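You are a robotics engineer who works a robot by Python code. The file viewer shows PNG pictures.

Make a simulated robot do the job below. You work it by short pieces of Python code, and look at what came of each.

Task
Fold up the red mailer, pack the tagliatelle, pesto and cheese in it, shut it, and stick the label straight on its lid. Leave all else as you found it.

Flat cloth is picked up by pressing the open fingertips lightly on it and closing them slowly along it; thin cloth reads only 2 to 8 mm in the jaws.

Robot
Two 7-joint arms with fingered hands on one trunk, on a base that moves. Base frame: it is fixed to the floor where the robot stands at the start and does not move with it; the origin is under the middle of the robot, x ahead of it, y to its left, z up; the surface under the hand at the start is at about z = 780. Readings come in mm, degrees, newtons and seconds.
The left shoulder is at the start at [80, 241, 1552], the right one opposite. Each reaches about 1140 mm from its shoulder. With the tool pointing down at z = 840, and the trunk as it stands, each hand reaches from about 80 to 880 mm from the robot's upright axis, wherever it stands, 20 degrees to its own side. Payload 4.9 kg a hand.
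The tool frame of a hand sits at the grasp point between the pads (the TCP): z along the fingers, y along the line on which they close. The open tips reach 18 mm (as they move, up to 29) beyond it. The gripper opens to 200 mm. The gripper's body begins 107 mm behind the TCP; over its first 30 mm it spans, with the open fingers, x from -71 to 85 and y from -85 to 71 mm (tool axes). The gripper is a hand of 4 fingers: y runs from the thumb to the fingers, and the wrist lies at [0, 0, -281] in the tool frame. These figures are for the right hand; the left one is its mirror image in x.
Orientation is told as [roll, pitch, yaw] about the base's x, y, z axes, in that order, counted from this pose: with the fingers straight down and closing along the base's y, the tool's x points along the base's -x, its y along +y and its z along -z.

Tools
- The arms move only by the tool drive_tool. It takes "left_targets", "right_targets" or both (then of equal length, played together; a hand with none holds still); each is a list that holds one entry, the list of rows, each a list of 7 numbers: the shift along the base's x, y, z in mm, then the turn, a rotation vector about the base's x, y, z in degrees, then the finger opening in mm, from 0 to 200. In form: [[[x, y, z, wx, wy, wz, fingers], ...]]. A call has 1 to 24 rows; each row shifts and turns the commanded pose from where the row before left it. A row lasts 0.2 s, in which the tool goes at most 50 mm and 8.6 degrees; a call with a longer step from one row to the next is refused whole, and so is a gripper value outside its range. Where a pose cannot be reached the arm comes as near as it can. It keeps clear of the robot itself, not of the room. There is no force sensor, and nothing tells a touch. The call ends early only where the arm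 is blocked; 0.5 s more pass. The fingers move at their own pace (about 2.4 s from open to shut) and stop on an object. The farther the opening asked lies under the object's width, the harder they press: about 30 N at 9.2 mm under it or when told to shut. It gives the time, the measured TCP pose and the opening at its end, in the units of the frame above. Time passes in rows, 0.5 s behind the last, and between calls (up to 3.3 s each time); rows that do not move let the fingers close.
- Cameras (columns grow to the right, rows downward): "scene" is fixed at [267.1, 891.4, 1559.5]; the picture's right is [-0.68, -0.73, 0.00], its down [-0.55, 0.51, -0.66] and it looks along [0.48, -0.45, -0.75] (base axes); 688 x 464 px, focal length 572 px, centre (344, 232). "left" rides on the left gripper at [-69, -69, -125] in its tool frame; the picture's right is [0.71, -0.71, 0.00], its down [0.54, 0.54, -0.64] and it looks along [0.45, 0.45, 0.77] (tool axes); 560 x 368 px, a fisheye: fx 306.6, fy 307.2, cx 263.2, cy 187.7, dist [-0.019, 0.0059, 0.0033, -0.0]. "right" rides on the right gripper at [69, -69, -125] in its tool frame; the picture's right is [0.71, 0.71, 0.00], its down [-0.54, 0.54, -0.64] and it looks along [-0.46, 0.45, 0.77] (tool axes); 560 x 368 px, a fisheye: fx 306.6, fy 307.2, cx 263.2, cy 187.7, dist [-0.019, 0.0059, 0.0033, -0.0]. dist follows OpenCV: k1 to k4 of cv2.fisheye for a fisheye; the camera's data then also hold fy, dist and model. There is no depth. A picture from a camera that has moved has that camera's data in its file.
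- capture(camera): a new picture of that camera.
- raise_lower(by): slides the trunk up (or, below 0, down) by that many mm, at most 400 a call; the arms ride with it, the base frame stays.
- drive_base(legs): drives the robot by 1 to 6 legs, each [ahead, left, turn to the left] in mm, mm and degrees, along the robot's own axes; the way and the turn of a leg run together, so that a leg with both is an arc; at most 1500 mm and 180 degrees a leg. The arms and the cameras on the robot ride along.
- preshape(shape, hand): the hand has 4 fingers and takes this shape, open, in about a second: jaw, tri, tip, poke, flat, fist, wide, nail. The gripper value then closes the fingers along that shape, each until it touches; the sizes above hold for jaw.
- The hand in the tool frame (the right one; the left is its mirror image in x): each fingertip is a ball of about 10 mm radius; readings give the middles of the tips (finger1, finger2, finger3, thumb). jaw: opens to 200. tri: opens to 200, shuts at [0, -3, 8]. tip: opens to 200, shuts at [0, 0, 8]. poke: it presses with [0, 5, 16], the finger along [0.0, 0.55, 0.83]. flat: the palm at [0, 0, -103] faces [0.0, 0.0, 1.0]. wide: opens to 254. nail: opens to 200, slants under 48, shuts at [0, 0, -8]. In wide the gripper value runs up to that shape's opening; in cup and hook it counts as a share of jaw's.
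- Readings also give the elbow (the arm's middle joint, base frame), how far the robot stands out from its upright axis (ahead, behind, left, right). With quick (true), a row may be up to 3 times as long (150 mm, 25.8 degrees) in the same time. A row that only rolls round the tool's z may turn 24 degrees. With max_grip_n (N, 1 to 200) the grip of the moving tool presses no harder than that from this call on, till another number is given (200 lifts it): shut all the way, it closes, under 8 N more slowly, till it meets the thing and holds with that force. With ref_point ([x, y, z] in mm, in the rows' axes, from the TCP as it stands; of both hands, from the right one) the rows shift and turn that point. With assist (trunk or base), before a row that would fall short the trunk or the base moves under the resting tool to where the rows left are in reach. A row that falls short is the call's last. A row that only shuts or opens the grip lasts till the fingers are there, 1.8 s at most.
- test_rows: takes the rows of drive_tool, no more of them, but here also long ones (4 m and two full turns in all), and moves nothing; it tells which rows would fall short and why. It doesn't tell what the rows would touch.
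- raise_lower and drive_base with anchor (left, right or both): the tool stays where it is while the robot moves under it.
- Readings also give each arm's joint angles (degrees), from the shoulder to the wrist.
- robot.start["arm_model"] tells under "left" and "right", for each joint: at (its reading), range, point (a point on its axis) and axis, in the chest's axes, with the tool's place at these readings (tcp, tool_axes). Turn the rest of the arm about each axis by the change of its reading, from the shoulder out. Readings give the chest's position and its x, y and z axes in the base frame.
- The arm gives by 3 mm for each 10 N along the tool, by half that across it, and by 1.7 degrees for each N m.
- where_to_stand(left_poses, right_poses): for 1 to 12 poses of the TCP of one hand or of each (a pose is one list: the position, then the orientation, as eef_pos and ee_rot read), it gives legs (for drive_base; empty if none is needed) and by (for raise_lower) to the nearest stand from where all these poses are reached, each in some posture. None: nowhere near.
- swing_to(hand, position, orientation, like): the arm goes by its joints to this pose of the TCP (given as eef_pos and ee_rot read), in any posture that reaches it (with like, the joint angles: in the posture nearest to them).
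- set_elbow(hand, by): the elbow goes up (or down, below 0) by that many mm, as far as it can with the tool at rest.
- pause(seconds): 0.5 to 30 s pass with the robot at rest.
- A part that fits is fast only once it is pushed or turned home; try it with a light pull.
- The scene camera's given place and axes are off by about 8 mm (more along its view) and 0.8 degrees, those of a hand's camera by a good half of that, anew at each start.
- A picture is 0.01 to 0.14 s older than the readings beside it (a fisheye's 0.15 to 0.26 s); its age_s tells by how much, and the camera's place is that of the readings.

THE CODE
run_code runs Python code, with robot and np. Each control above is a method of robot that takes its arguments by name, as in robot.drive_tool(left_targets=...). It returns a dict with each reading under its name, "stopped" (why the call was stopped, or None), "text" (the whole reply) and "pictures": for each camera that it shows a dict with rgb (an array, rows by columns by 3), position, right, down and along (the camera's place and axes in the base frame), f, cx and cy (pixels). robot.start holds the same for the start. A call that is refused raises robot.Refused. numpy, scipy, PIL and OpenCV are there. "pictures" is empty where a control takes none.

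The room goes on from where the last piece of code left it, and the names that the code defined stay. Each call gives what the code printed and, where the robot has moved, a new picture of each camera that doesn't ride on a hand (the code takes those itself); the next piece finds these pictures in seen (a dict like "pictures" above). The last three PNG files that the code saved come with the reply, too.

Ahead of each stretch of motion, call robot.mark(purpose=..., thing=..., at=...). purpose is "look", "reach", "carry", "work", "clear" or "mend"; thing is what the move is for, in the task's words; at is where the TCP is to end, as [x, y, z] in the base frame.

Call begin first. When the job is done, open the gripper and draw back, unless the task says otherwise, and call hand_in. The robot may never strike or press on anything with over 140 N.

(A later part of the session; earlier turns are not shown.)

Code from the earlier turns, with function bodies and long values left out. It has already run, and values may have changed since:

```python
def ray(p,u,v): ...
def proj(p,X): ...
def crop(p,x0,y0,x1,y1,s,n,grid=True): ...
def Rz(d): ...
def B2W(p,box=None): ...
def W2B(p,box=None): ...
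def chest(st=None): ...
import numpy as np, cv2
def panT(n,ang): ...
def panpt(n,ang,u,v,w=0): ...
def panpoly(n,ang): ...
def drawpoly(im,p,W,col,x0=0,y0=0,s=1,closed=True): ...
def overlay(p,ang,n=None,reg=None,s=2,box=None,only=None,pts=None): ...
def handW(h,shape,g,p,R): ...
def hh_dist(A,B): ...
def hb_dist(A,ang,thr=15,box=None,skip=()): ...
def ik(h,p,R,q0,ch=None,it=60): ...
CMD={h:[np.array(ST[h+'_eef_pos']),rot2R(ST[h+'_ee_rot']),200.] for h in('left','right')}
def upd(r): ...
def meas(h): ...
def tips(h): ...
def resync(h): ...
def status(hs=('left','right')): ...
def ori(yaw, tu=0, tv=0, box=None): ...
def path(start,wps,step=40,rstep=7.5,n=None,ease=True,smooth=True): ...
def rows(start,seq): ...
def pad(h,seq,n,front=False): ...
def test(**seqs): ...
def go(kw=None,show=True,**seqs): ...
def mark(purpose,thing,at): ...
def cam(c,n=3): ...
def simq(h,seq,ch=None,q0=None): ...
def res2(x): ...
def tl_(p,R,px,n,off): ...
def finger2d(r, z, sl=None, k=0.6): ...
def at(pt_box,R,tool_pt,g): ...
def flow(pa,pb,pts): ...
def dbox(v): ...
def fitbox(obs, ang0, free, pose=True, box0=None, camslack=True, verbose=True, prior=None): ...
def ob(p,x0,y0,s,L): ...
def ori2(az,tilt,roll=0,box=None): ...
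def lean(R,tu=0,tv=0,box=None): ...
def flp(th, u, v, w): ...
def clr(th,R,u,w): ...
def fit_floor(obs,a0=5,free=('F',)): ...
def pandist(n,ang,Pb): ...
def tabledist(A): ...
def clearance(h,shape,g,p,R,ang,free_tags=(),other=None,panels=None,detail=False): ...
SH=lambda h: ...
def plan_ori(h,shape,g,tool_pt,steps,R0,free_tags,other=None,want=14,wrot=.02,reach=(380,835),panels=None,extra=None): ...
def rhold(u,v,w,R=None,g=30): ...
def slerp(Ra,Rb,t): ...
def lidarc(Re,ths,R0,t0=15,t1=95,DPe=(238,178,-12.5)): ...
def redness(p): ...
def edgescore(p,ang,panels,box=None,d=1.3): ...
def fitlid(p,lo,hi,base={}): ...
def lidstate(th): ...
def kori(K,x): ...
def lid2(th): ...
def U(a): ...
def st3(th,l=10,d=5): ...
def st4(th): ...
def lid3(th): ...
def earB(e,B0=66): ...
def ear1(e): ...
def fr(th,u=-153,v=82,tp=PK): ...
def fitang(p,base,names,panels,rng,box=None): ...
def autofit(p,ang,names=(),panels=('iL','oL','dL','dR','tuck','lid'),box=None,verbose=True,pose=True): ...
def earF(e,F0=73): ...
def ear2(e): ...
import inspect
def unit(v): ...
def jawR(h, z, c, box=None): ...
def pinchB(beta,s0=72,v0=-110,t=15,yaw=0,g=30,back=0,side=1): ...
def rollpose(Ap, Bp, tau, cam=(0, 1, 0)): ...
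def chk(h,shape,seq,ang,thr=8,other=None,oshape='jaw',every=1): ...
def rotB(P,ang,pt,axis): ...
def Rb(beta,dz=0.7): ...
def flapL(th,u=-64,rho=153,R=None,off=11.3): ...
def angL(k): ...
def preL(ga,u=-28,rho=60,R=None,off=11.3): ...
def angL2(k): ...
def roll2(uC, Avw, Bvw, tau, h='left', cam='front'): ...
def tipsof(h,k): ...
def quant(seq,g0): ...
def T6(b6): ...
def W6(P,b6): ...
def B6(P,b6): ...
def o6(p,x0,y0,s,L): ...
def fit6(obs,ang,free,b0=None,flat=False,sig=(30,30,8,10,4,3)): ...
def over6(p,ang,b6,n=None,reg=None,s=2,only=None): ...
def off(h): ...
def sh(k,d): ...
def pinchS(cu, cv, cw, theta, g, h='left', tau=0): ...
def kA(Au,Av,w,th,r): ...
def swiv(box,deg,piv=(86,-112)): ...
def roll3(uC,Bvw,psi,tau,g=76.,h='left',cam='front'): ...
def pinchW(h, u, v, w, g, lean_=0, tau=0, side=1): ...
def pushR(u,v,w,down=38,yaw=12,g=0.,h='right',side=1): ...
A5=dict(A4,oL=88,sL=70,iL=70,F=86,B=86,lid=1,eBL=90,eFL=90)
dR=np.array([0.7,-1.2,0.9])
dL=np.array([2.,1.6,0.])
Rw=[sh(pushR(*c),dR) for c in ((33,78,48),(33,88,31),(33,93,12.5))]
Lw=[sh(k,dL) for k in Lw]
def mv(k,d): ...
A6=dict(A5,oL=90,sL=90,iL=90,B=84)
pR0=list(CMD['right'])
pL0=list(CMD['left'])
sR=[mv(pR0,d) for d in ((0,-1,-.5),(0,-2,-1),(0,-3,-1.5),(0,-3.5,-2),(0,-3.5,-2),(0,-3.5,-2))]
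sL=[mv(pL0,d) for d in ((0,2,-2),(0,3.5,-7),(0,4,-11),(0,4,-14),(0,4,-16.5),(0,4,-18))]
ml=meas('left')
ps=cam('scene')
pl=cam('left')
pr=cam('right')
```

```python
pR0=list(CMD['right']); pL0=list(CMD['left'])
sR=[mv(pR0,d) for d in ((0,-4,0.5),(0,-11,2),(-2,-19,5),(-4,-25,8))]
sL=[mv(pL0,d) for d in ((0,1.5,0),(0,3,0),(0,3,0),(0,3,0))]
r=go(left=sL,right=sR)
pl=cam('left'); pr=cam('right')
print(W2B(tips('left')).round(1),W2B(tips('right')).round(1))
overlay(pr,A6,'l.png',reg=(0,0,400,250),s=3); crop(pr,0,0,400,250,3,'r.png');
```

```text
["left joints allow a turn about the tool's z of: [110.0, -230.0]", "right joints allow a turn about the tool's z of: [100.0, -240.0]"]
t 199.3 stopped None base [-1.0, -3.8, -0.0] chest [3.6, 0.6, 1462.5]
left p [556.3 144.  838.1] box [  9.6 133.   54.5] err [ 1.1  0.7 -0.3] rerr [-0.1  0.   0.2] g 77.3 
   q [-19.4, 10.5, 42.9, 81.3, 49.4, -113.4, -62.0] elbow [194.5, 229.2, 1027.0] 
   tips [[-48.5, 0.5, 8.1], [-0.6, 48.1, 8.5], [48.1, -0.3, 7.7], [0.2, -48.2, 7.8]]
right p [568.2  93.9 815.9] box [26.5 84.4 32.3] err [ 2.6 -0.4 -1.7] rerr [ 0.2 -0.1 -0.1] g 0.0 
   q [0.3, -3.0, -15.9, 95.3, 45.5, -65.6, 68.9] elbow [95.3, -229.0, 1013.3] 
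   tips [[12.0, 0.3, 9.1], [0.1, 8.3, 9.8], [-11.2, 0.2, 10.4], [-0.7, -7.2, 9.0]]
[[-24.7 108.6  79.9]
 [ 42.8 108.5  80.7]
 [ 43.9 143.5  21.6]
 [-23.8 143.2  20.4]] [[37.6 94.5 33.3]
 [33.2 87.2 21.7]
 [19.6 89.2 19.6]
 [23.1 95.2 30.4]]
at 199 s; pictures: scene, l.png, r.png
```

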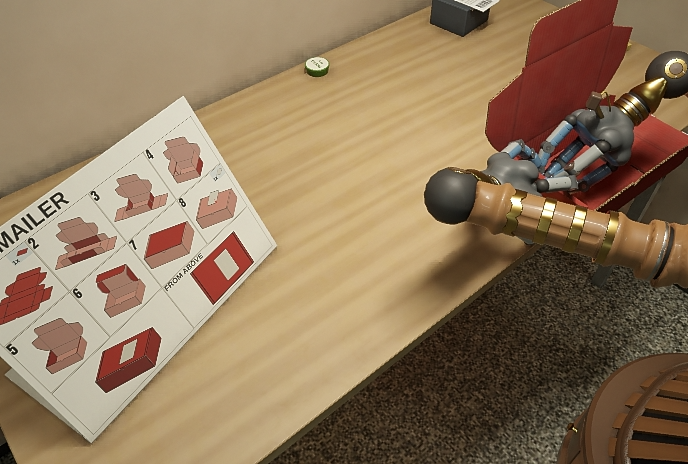

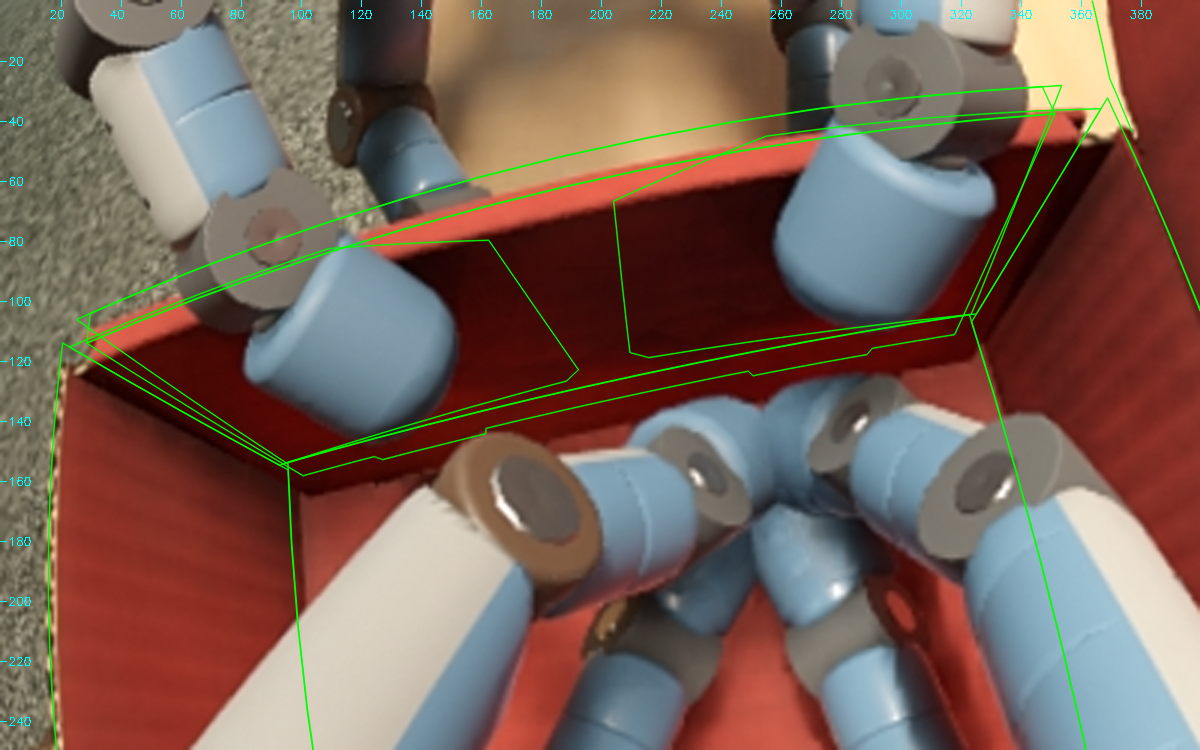

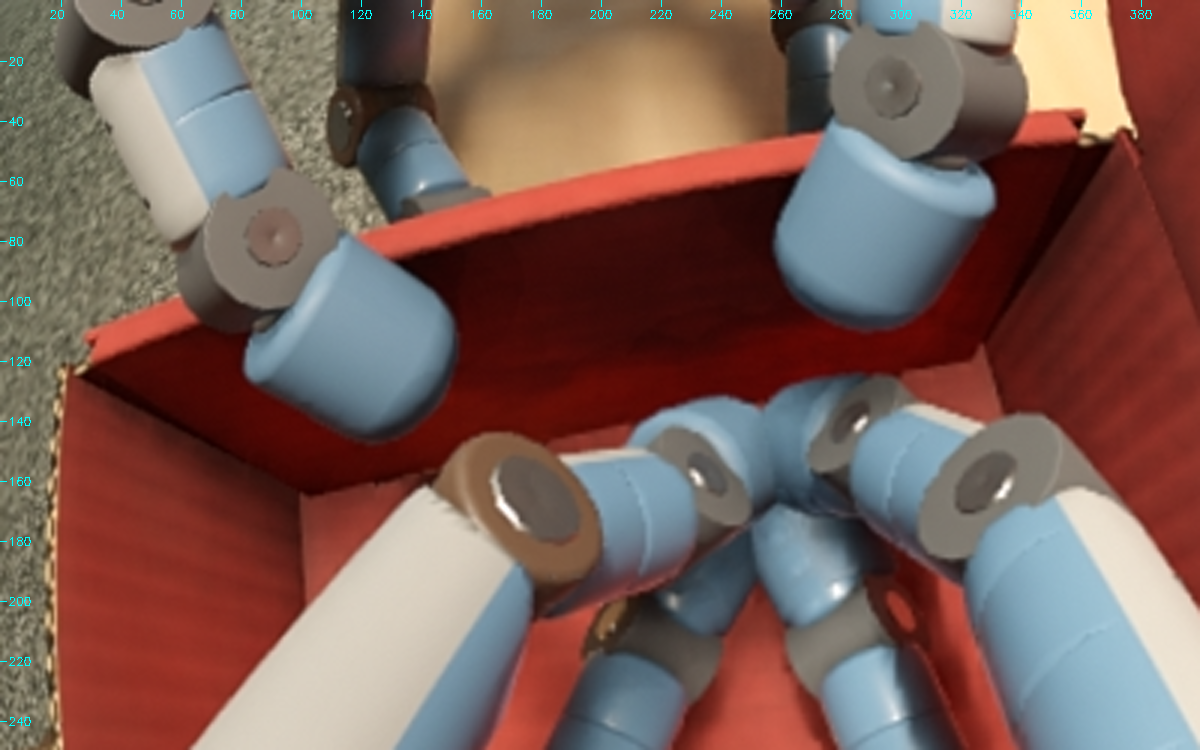

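```python
pL_,RL_=meas('left')
def infinger(p,px,n_tool,off):
    n=RL_@np.array(n_tool,float); d=ray(p,*px) if True else None
    d=np.array(d[-1] if isinstance(d,tuple) else d); t=((pL_+n*off-p['position'])@n)/(d@n); return ((p['position']+t*d-pL_)@RL_).round(1)
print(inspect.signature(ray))
for nm,px,nt in (('C DIP',(272/3-.5,237/3-.5),(0,1,0)),('A DIP',(892/3-.5,88/3-.5),(1,0,0))):
    for o in (-9,0,9): print(nm,o,infinger(pr,px,nt,o))
print(proj(pr,tips('left'))*3)
print(finger2d(48,8,0), finger2d(48,8,25))
obs=o6(pr,0,0,3,[('iL',(-80,303,-2),302,494),('iL',(80,303,-2),982,358),('oL',(86.5,216,-2),1082,113),('oL',(-86.5,216,-2),88,333),('F',(-168,130,0),70,372),('B',(169,130,0),1122,135)])\
  +o6(pl,0,0,2,[])
b6,a6=fit6(obs,dict(A6),['F','B'],flat=True)
ps=cam('scene'); b,a=autofit(ps,dict(a6,lid=0),names=('B','lid'),panels=('dL','dR','tuck','lid','iR','F'),box=b6[:4]); overlay(ps,a,'s.png',reg=(440,0,688,260),s=4,box=b);
```

```text
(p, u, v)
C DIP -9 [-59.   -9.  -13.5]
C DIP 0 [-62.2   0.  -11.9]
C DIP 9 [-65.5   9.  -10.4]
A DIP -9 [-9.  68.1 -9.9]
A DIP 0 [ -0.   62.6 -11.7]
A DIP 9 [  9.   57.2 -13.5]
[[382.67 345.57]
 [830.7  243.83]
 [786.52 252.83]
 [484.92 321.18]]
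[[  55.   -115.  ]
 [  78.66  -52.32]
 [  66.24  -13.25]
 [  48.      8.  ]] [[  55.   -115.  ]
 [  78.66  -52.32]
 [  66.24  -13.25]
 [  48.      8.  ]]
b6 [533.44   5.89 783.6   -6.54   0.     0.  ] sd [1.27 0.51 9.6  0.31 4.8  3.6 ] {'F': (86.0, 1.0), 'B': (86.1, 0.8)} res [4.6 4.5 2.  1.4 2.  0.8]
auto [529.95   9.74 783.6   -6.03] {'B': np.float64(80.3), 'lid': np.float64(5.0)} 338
at 199 s; pictures: s.png
```

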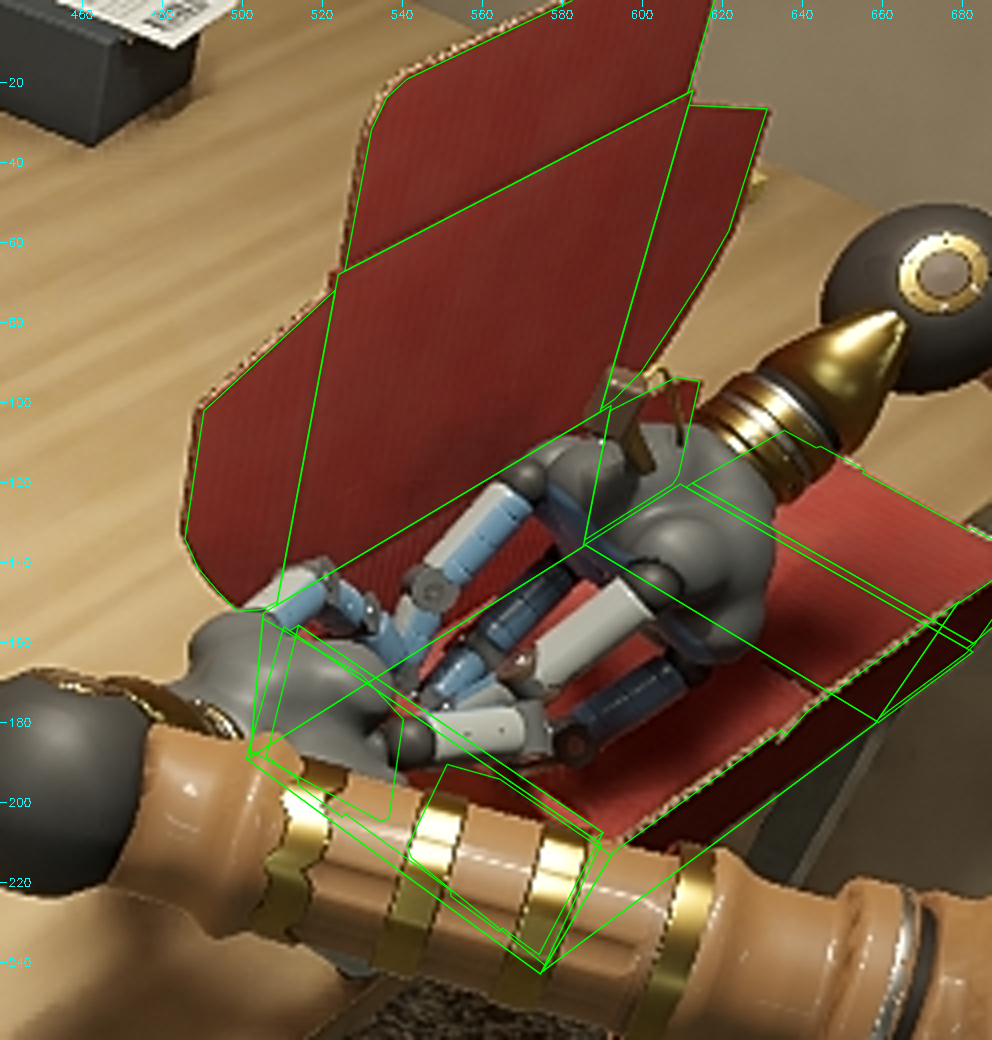

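```python
pL0=list(CMD['left']); t0=W2B(tips('left'))[1]; dv=127.8-t0[1]
sL=path(pL0,[mv(pL0,(0,2,10)),mv(pL0,(0,dv*.7,20)),mv(pL0,(0,dv,20)),mv(pL0,(0,dv,95-6-t0[2]))],step=12)
BOX=np.array([531.5,9.5,783.6,-6.0])
A7=dict(B=83,lid=2,F=85,eFL=90,eBL=90,oL=90,sL=90,iL=90)
def earsR(u,v,w,g,tau=0,psi=0):
    z=unit([np.tan(np.radians(tau)),np.tan(np.radians(psi)),-1]); y=unit(np.array([1.,0,0])-z*z[0]); R=Rz(BOX[3])@np.stack([np.cross(y,z),y,z],1)
    return [B2W((u,v,w))-R@np.array([0,0,8.]),R,g]
R0_=CMD['right'][1]; E0=earsR(1,-230,50,200,0,8)
w=[[B2W((14,35,80)),slerp(R0_,E0[1],.1),0.],[B2W((-15,-50,125)),slerp(R0_,E0[1],.45),60.],[B2W((-22,-160,130)),slerp(R0_,E0[1],.8),140.],[B2W((-8,-235,105)),E0[1],200.],E0]
sR=path(CMD['right'],w,step=35,rstep=7); print(len(sL),len(sR))
chk('right','jaw',sR,A7,thr=15,other=sL); print(simq('right',sR)[::3].round(),simq('left',sL)[-1].round())
for v,g,eB,eF in ((-200,200,0,0),(-185,200,0,0),(-185,170,5,5),(-180,130,20,20),(-165,100,45,45),(-140,80,85,85),(-115,80,115,115),(-100,95,138,138)):
    k=earsR(1,v,42,g,0,8); Hh=handW('right','jaw',g,k[0],k[1]); print(v,g,hb_dist(Hh,dict(A7,eBR=eB,eFR=eF),12),hh_dist(Hh,handW('left','jaw',76,*sL[-1][:2]))[0],simq('right',path(E0,[k],n=3),q0=simq('right',sR)[-1][:7])[-1].round())
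```

```text
5 15
0 [23. 76. 46.] 0 {} tab 28 27 (20.4, 1, 17)
1 [18. 51. 68.] 0 {} tab 49 27 (42.3, 31, 7)
2 [12. 28. 85.] 5 {} tab 65 27 (71.6, 32, 7)
3 [  4.   6. 100.] 21 {} tab 76 27 (90.0, 37, 7)
4 [ -5. -15. 114.] 36 {} tab 85 27 (110.9, 37, 7)
5 [-12. -38. 123.] 52 {} tab 91 27 (130.0, 7, 7)
6 [-17. -63. 126.] 70 {} tab 91 27 (146.1, 7, 7)
7 [-21. -91. 128.] 91 {} tab 90 27 (162.5, 7, 7)
8 [ -23. -121.  129.] 112 {} tab 91 27 (180.1, 7, 7)
9 [ -23. -151.  130.] 133 {} tab 92 27 (196.4, 7, 7)
10 [ -19. -184.  128.] 156 {} tab 91 27 (215.1, 7, 7)
11 [ -13. -220.  118.] 179 {} tab 83 27 (236.3, 7, 7)
12 [  -8. -235.  103.] 200 {} tab 73 27 (237.3, 7, 7)
13 [  -2. -233.   74.] 200 {'eBR': (13.8, 17)} tab 43 27 (235.1, 7, 7)
14 [   1. -231.   58.] 200 {'eFR': (13.7, 32), 'eBR': (13.7, 12)} tab 27 27 (234.2, 7, 7)
[[   1.   -3.  -15.   97.   45.  -69.   69.    0.]
 [   3.   -3.  -12.  109.   39.  -89.   63.    0.]
 [   4.   -2.  -10.  117.   31. -106.   50.    0.]
 [ -76.   -4.   72.  120.   24. -115.   34.    0.]
 [ -87.  -15.   80.  118.   24. -112.   24.    0.]] [ -10.   11.   34.   80.   50. -114.  -62.    0.]
-200 200 {'eFR': (-1.8, 31), 'eBR': (-2.1, 11)} 205.4 [ -88.  -13.   76.  111.   21. -104.   24.    0.]
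-185 200 {'eFR': (-4.7, 31), 'eBR': (-5.0, 11)} 190.7 [ -90.  -12.   77.  111.   20. -105.   25.    0.]
-185 170 {'eFR': (-3.3, 37), 'eBR': (-2.9, 11), 'dR': (11.5, 10)} 202.4 [ -90.  -12.   77.  111.   20. -105.   25.    0.]
-180 130 {'eFR': (-10.0, 37), 'eBR': (-9.4, 17), 'dR': (10.8, 10)} 209.0 [ -91.  -11.   78.  111.   19. -105.   25.    0.]
-165 100 {'eFR': (-9.3, 37), 'eBR': (-8.8, 17), 'dR': (6.1, 10)} 203.1 [ -93.  -10.   79.  110.   18. -105.   25.    0.]
-140 80 {'eFR': (-6.0, 37), 'eBR': (-5.9, 17), 'dR': (6.5, 10)} 183.0 [ -98.   -6.   83.  109.   14. -105.   25.    0.]
-115 80 {'F': (9.8, 31), 'B': (10.3, 11), 'lid': (6.7, 10), 'eFR': (-10.8, 32), 'eBR': (-10.8, 12), 'dR': (6.5, 10)} 158.4 [-107.   -6.   90.  109.   14. -105.   27.    1.]
-100 95 {'F': (4.7, 31), 'B': (5.5, 11), 'lid': (2.6, 10), 'eFR': (-11.2, 32), 'eBR': (-11.0, 12), 'dR': (7.2, 10)} 139.9 [-107.   -7.   87.  109.   15. -104.   30.    7.]
at 199 s; pictures: none, as the robot has not moved
```

```python
def earang(k,name,ang,e0=0):
    Hh=handW('right','jaw',k[2],k[0],k[1]); tag=(1 if name=='eBR' else 3); m=(Hh[:,4]//10==tag); P_=W2B(Hh[m,:3]); 
    for e in np.arange(170,-5,-1.):
        d=pandist(name,dict(ang,**{name:e}),P_)-Hh[m,3]
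        if d.min()<0 and e<e0+45: return e+1,int(Hh[m,4][d.argmin()])
    return 0,0
EK=[(-205,200),(-186,196),(-185,165),(-182,135),(-175,105),(-165,78),(-153,56),(-142,44),(-128,44),(-115,44),(-106,44),(-100,44)]
eb=ef=0
for v,g in EK:
    k=earsR(1,v,48,g,0,6); eb,tb=earang(k,'eBR',A7,eb); ef,tf=earang(k,'eFR',A7,ef); Hh=handW('right','jaw',g,k[0],k[1]); o=Hh[np.isin(Hh[:,4]//10,(0,2,5))]
    print(v,g,eb,tb,ef,tf,hb_dist(o,dict(A7,eBR=eb,eFR=ef),10),{n:x for n,x in hb_dist(Hh,dict(A7,eBR=eb,eFR=ef),10).items() if n[0]!='e'})
E0=earsR(1,-230,56,200,0,6); w[-1]=E0; w[-2][1]=E0[1]
sR=path(CMD['right'],w,step=33,rstep=7)
test(left=sL,right=sR+path(E0,[earsR(1,v,48,g,0,6) for v,g in EK[1::3]]+[earsR(1,-100,48,44,0,6)],n=8));
```

```text
-205 200 0.0 12 0.0 32 {} {}
-186 196 4.0 11 3.0 31 {} {'dR': (9.4, 10)}
-185 165 12.0 17 13.0 37 {} {'dR': (7.1, 10)}
-182 135 28.0 17 28.0 37 {} {'dR': (7.0, 10)}
-175 105 46.0 17 47.0 37 {} {'dR': (7.1, 10)}
-165 78 64.0 17 64.0 37 {} {'dR': (9.0, 10)}
-153 56 79.0 17 79.0 37 {} {}
-142 44 91.0 17 91.0 37 {} {}
-128 44 109.0 11 109.0 31 {'eFR': (5.4, 7), 'eBR': (4.9, 7)} {}
-115 44 127.0 11 127.0 31 {} {}
-106 44 137.0 11 137.0 31 {} {}
-100 44 142.0 11 142.0 31 {} {}
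every row is in reach
left fingertips at the last pose, as now bent (base frame): [[523.0, 142.0, 872.0], [590.0, 136.0, 873.0], [595.0, 169.0, 814.0], [527.0, 176.0, 813.0]]
right fingertips at the last pose, as now bent (base frame): [[524.0, -79.0, 831.0], [531.0, -91.0, 829.0], [522.0, -101.0, 827.0], [516.0, -90.0, 830.0]]
at 199 s; pictures: scene
```

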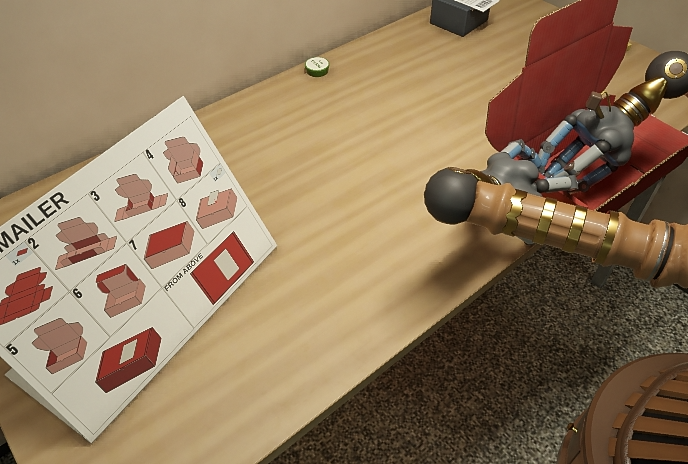

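```python
mark('reach','right ears of the mailer',E0[0])
for i,k in enumerate(sR): k[2]=float(min(200,max(0,(i-1)*17)))
chk('right','jaw',sR,A7,thr=15,every=2)
go(left=[list(CMD['left'])]+sL,right=sR,kw=dict(max_grip_n=40))
ps=cam('scene'); pl=cam('left'); pr=cam('right')
print(W2B(tips('left')).round(1),W2B(tips('right')).round(1))
overlay(pl,A7,'l.png'); overlay(pr,A7,'r.png'); overlay(ps,A7,'s.png',reg=(440,0,688,260),s=4);
```

```text
0 [23. 76. 45.] 0 {} tab 27 27 
2 [13. 31. 83.] 17 {} tab 60 27 
4 [ -4. -13. 112.] 51 {} tab 80 27 
6 [-17. -60. 126.] 85 {} tab 88 27 
8 [ -23. -118.  129.] 119 {} tab 89 27 
10 [ -19. -180.  128.] 153 {} tab 92 27 
12 [  -8. -235.  105.] 187 {} tab 79 27 
14 [   1. -231.   64.] 200 {'eFR': (13.3, 32), 'eBR': (13.2, 12)} tab 37 27 
["left joints allow a turn about the tool's z of: [110.0, -230.0]", "right joints allow a turn about the tool's z of: [160.0, -220.0]"]
t 208.0 stopped None base [-1.0, -3.8, -0.0] chest [3.4, -1.4, 1461.4]
left p [560.  163.4 849.5] box [ 12.3 156.   65.9] err [2.8 1.  2.8] rerr [-0.6  0.2  0. ] g 76.2 
   q [-9.2, 11.0, 33.5, 80.8, 51.2, -115.2, -61.4] elbow [201.3, 242.9, 1030.1] 
   tips [[-48.5, 0.5, 8.1], [-0.6, 48.1, 8.5], [47.1, -0.5, 7.4], [0.2, -48.2, 7.8]]
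right p [ 509.  -220.6  847.4] box [   1.7 -231.2   63.8] err [ 0.6 -0.4 -0.2] rerr [ 0.3 -0.   0.2] g 199.9 
   q [-96.9, -31.0, 74.0, 113.9, 35.3, -98.6, 39.3] elbow [145.3, -453.9, 1072.0] 
   tips [[110.5, 0.1, 8.2], [-0.6, 109.7, 8.3], [-109.1, -0.1, 7.6], [-0.6, -110.1, 7.6]]
[[-22.  131.9  91.6]
 [ 45.5 131.9  92.3]
 [ 45.7 166.2  33.4]
 [-21.2 165.9  31.7]] [[   1.4 -120.5   67.8]
 [ 111.4 -230.5   55.5]
 [   2.  -338.8   44.3]
 [-108.4 -231.3   56.2]]
at 208 s; pictures: scene, l.png, r.png, s.png
```

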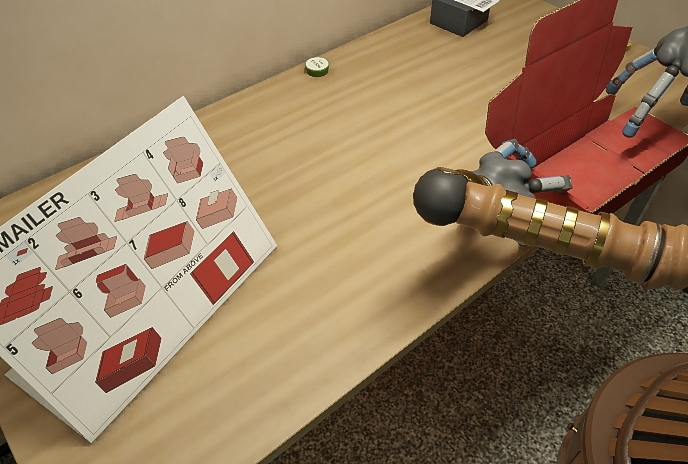

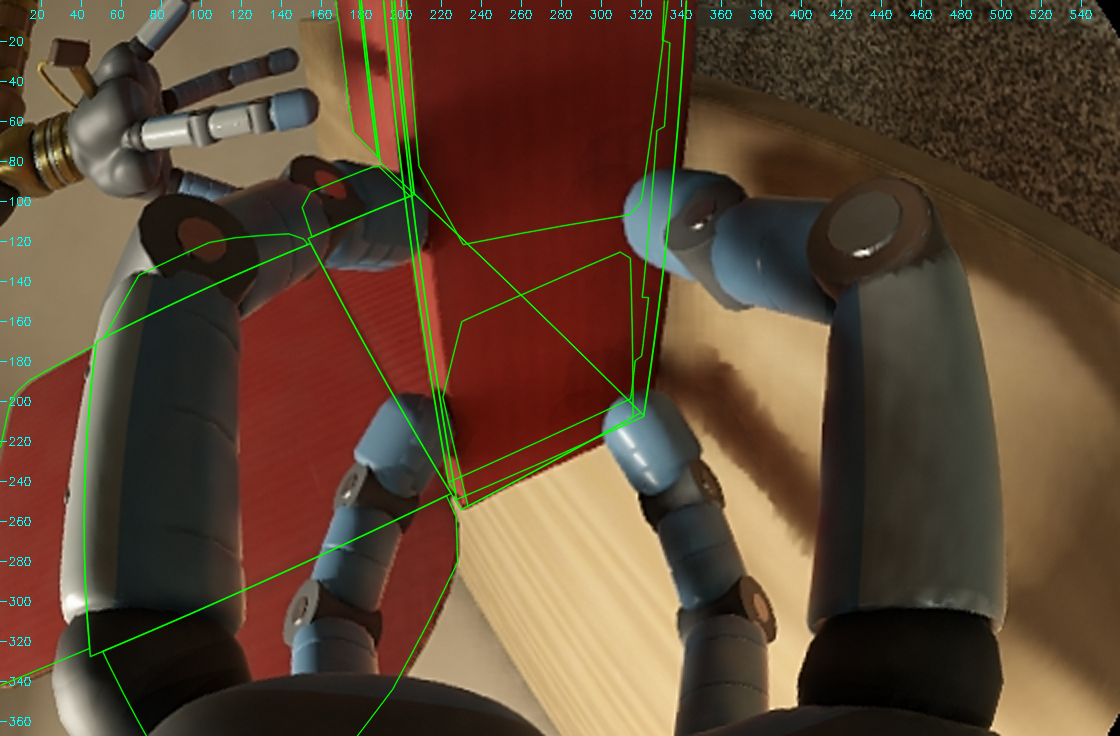

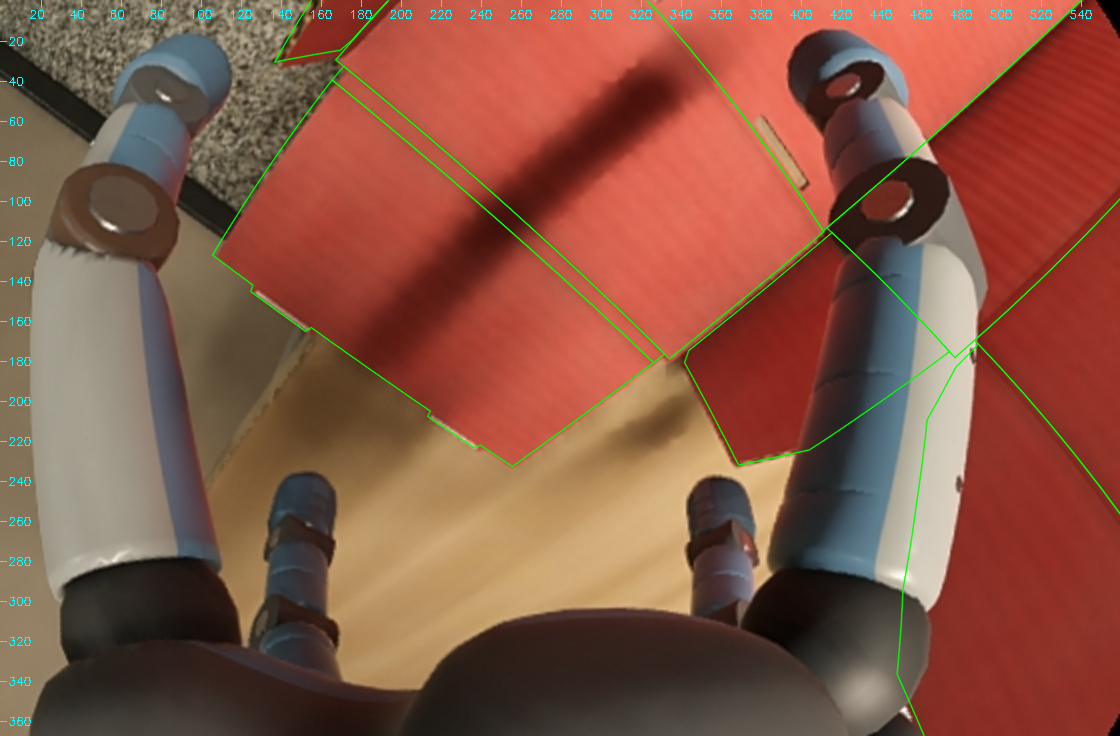

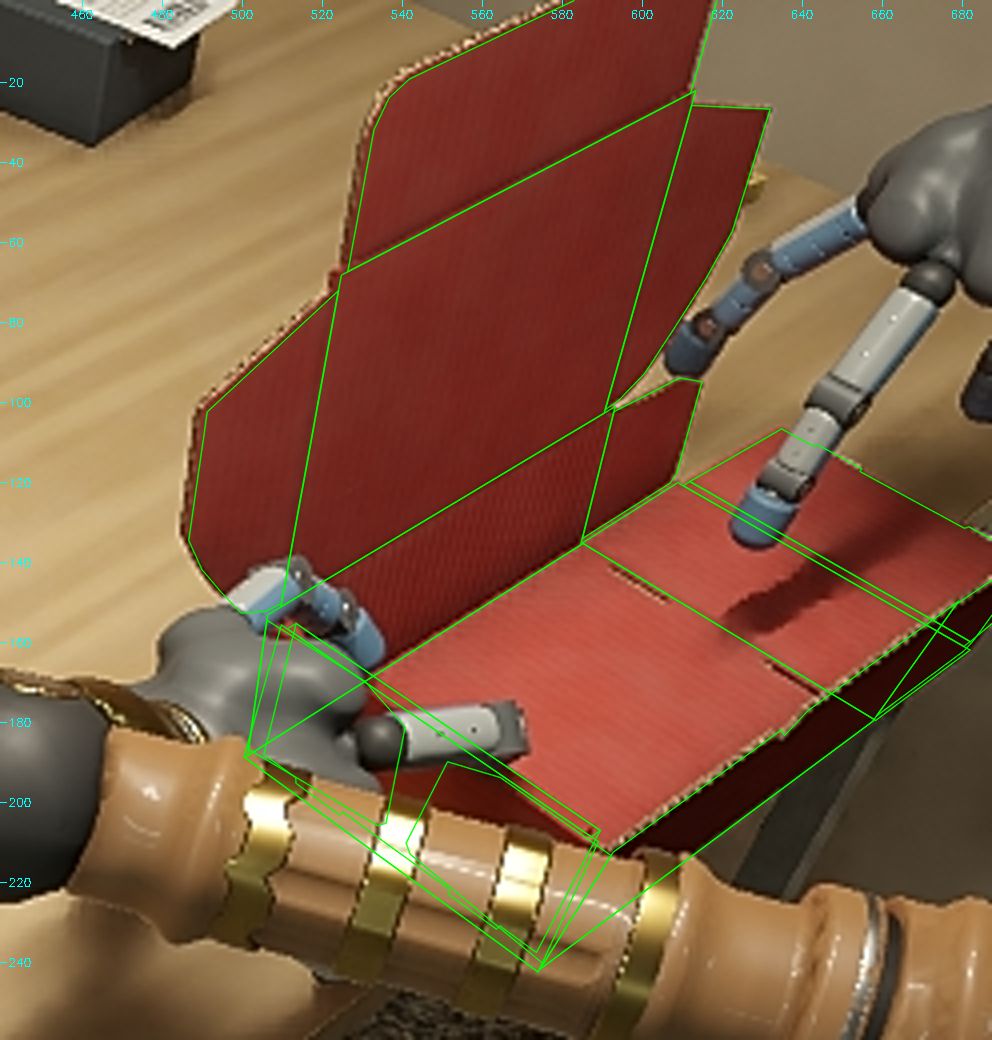

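```python
dR=np.array([.6,-.4,0])
EK=[(-215,200,52),(-198,200,49),(-187,192,48),(-185,178,48),(-184,164,48),(-183,149,48),(-181,134,48),(-178,119,48),(-175,104,48),(-170,90,48),(-164,76,48),(-157,63,48),(-150,52,48),(-143,44,48)]
sR=[sh(earsR(1,v,w_,float(g),0,6),dR) for v,g,w_ in EK]
mark('work','right ears of the mailer',sR[-1][0])
go(right=sR,left=[mv(CMD['left'],(0,-1,-2))],kw=dict(max_grip_n=40))
ps=cam('scene'); pr=cam('right')
print(W2B(tips('right')).round(1))
A8=dict(A7,eFR=90,eBR=90)
overlay(pr,A8,'r.png'); overlay(ps,A8,'s.png',reg=(440,0,688,260),s=4);
```

```text
["left joints allow a turn about the tool's z of: [110.0, -230.0]", "right joints allow a turn about the tool's z of: [240.0, -210.0]"]
t 211.3 stopped None base [-1.0, -3.9, -0.0] chest [4.5, 0.5, 1460.5]
left p [561.6 164.2 850.1] box [ 13.8 157.   66.5] err [4.5 2.8 5.4] rerr [-0.9 -0.1  0.8] g 76.7 
   q [-9.2, 10.7, 33.7, 81.2, 51.8, -114.5, -61.2] elbow [197.9, 246.1, 1027.4] 
   tips [[-48.5, 0.5, 8.1], [2.4, 46.5, 6.6], [47.1, -0.5, 7.4], [0.2, -48.2, 7.8]]
right p [ 516.5 -136.3  837.3] box [   0.3 -146.6   53.7] err [-0.4 -3.  -2.3] rerr [0.2 0.2 0.4] g 78.0 
   q [-105.9, -18.8, 81.2, 110.8, 24.5, -103.2, 37.8] elbow [156.9, -360.9, 1037.0] 
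   tips [[7.7, 0.4, -7.7], [-2.0, 49.6, 11.1], [-6.9, 0.3, -7.4], [0.1, -62.8, 8.5]]
[[   0.7 -139.7   62.2]
 [  49.9 -147.    42.3]
 [   0.7 -154.2   60.3]
 [ -62.5 -146.    45.5]]
at 213 s; pictures: scene, r.png, s.png
```

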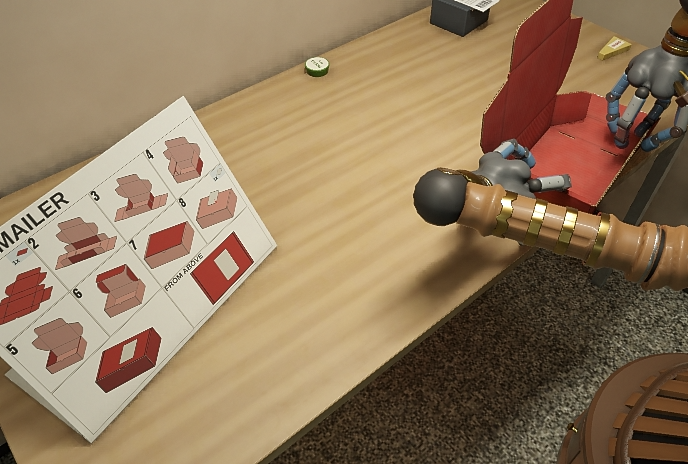

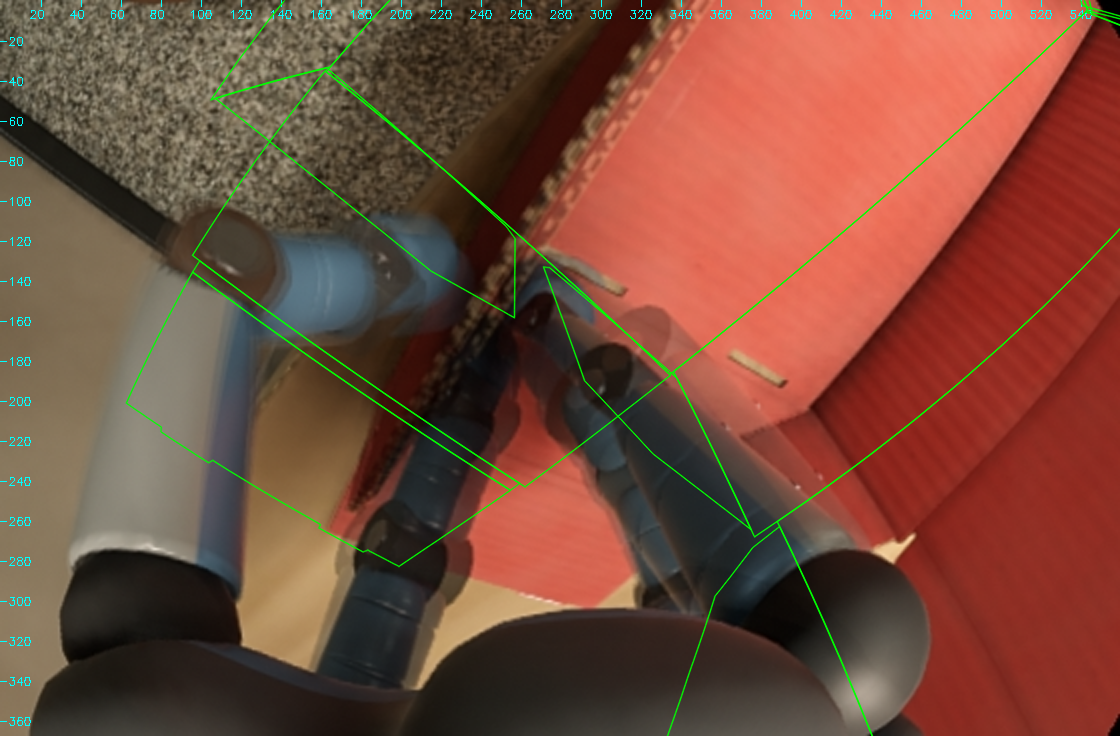

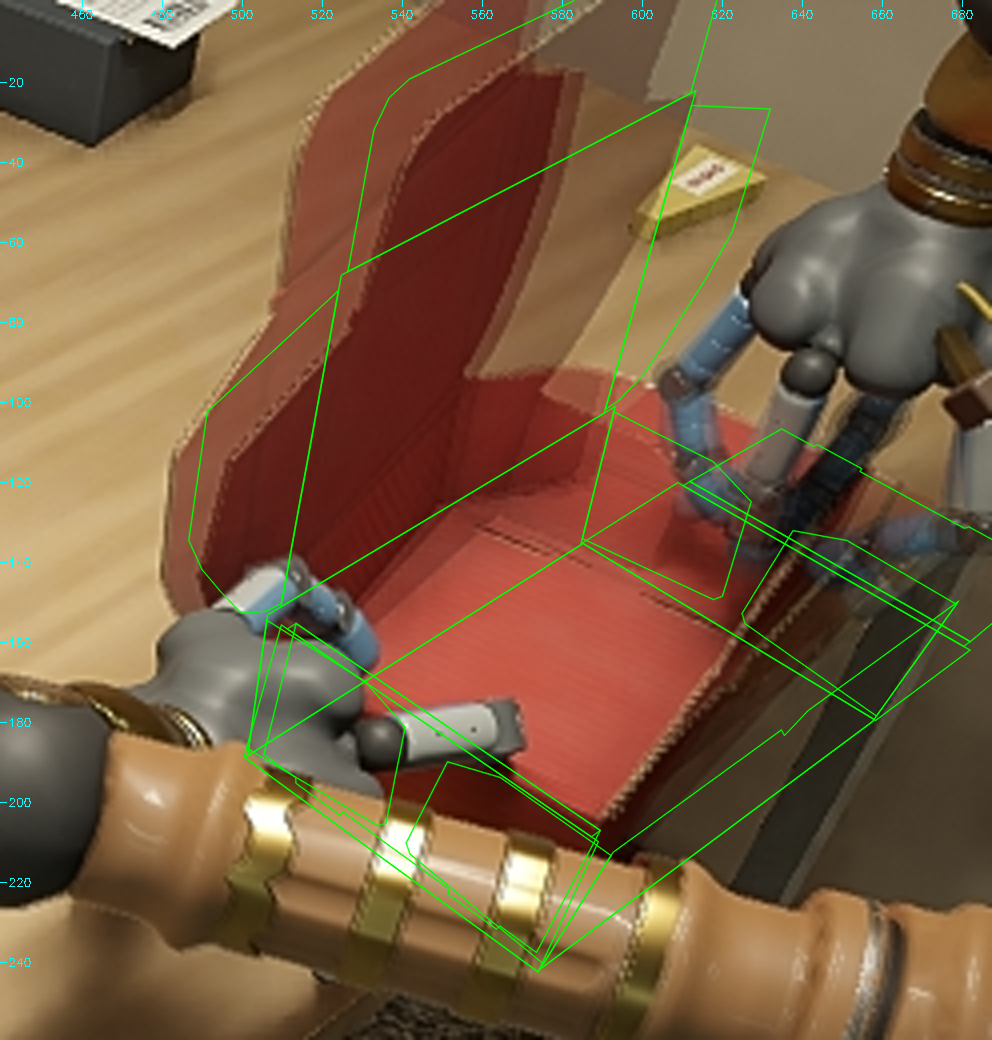

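```python
ps=cam('scene'); pr=cam('right'); pl=cam('left')
r=upd(robot.capture(camera='scene'))
crop(pr,0,0,560,368,2,'r.png'); crop(pl,0,0,560,368,2,'l.png'); crop(ps,440,0,688,260,4,'s.png');
```

```text
at 213 s; pictures: r.png, l.png, s.png
```

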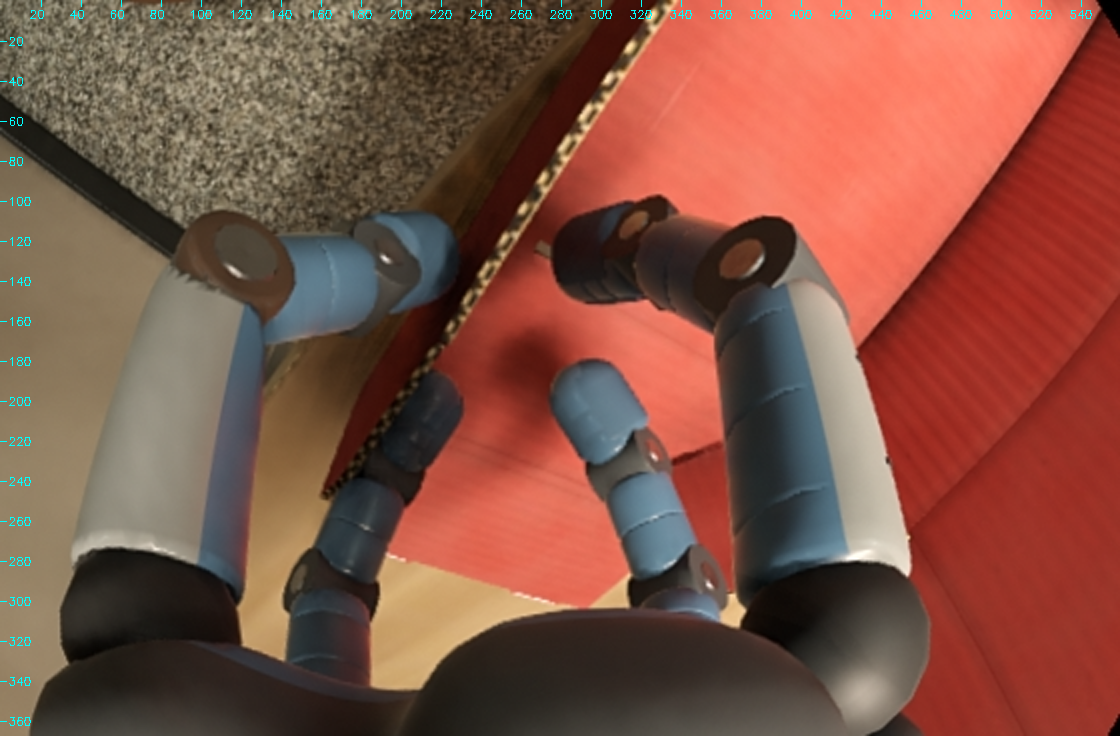

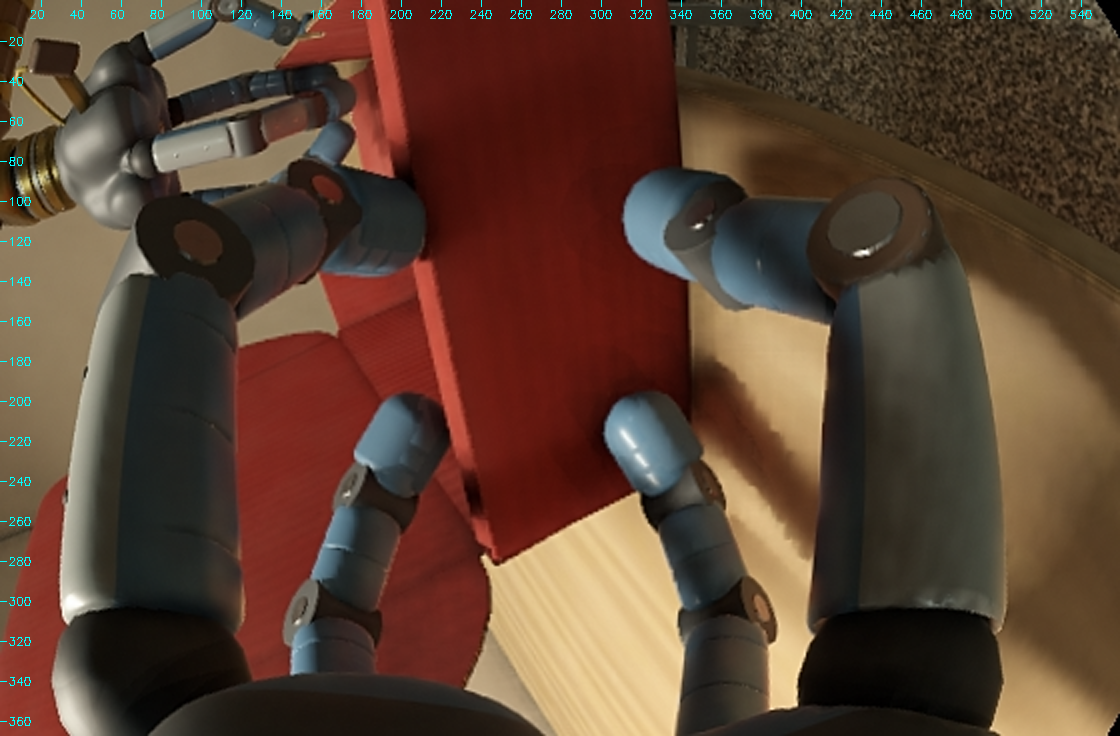

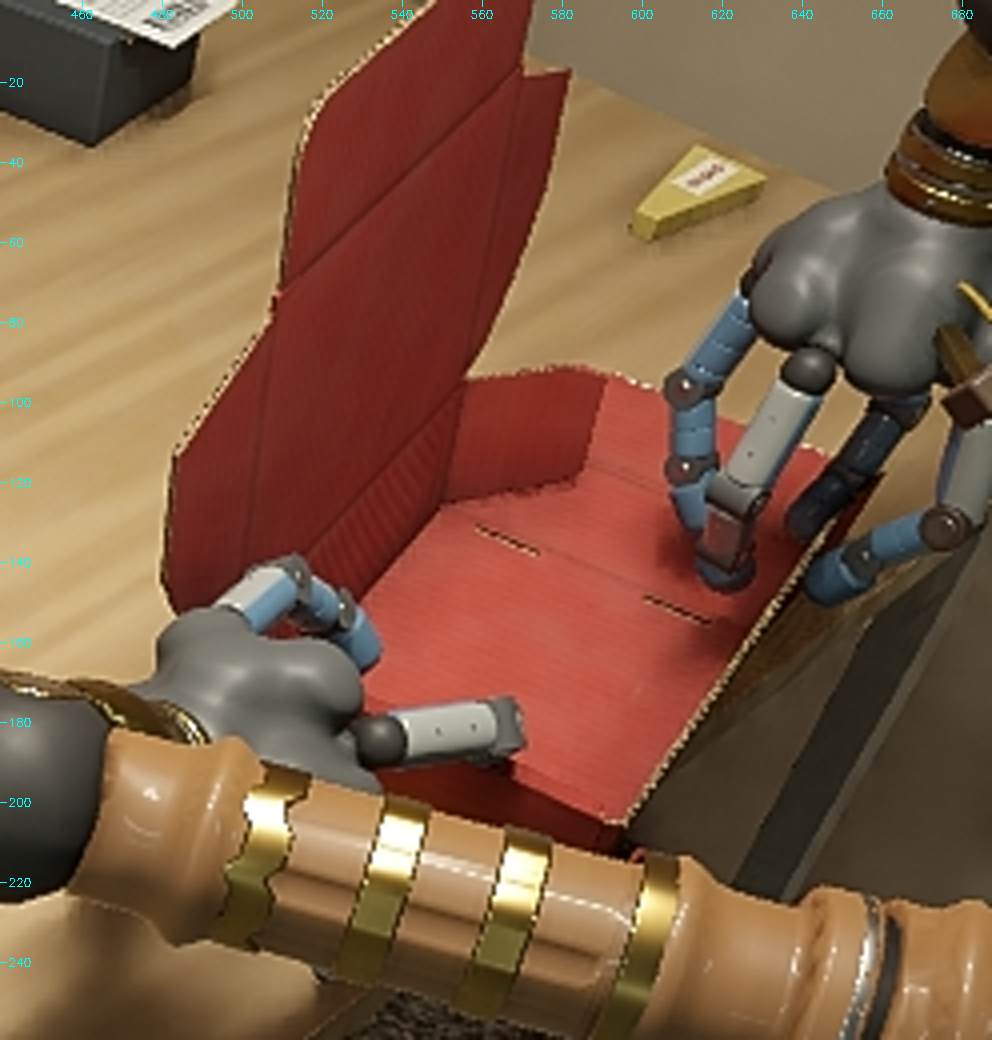

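```python
obs=o6(ps,440,0,4,[('floor',(60,-126.5,0),477,528),('floor',(31,-126.5,0),538,553),('floor',(-31,-126.5,0),645,597),('floor',(-60,-126.5,0),710,623),('floor',(86,-131,0),440,503),('F',(-168,130,-1),625,822),('dR',(330,-121,0),522,72),('dR',(304,-195,0),571,69),('dL',(304,195,-1),177,457),('eBR',(-0+150,-211,0),606,378),('eBR',(92,-209,0),580,482),('eFR',(-150,-211,-1),882,472),('B',(169,-130,0),466,380)])\
 +o6(pr,0,0,2,[('F',[(-168,130,-1),(-168,10,-1)],650,20),('F',[(-168,-130,-1),(-168,-10,-1)],520,215),('eFR',(-150,-211,-1),327,494),('floor',[(86,-130,0),(86,130,0)],1000,160),('floor',[(86,-130,0),(86,130,0)],870,330),('iR',(80,-303,0),590,607)])\
 +o6(pl,0,0,2,[('oL',(86.5,216,-2),497,562),('oL',[(-86.5,132,-2),(86.5,132,-2)],680,100)])
b6,a6=fit6(obs,dict(A7,eBR=35,eFR=0),['F','B','lid','eBR','eFR'],b0=[570,10,783.6,11,0,0],flat=True,sig=(60,60,8,20,4,3))
BOX=b6[:4].copy(); A8=a6
over6(pr,a6,b6,'r.png'); over6(ps,a6,b6,'s.png',reg=(440,0,688,260),s=4)
r=upd(robot.pause(seconds=0.5)) if False else None
print(W2B(tips('left')).round(1), W2B(CMD['right'][0]))
```

```text
b6 [568.41  16.97 783.6    8.11   0.     0.  ] sd [1.06 0.67 9.6  0.22 4.8  3.6 ] {'F': (85.5, 0.8), 'B': (84.2, 1.5), 'lid': (-0.1, 2.4), 'eBR': (41.4, 2.6), 'eFR': (-3.8, 0.7)} res [1.4 1.4 1.1 2.1 1.6 1.4 1.8 0.4 0.1 0.9 1.6 0.4 1.2 1.7 2.3 0.9 2.1 1.4 1.1 3.4 0.7]
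[[-25.  131.3  92.1]
 [ 42.4 118.6  91.2]
 [ 49.  148.7  34.2]
 [-16.1 163.9  32.1]] [ -72.22 -141.45   55.96]
at 213 s; pictures: r.png, s.png
```

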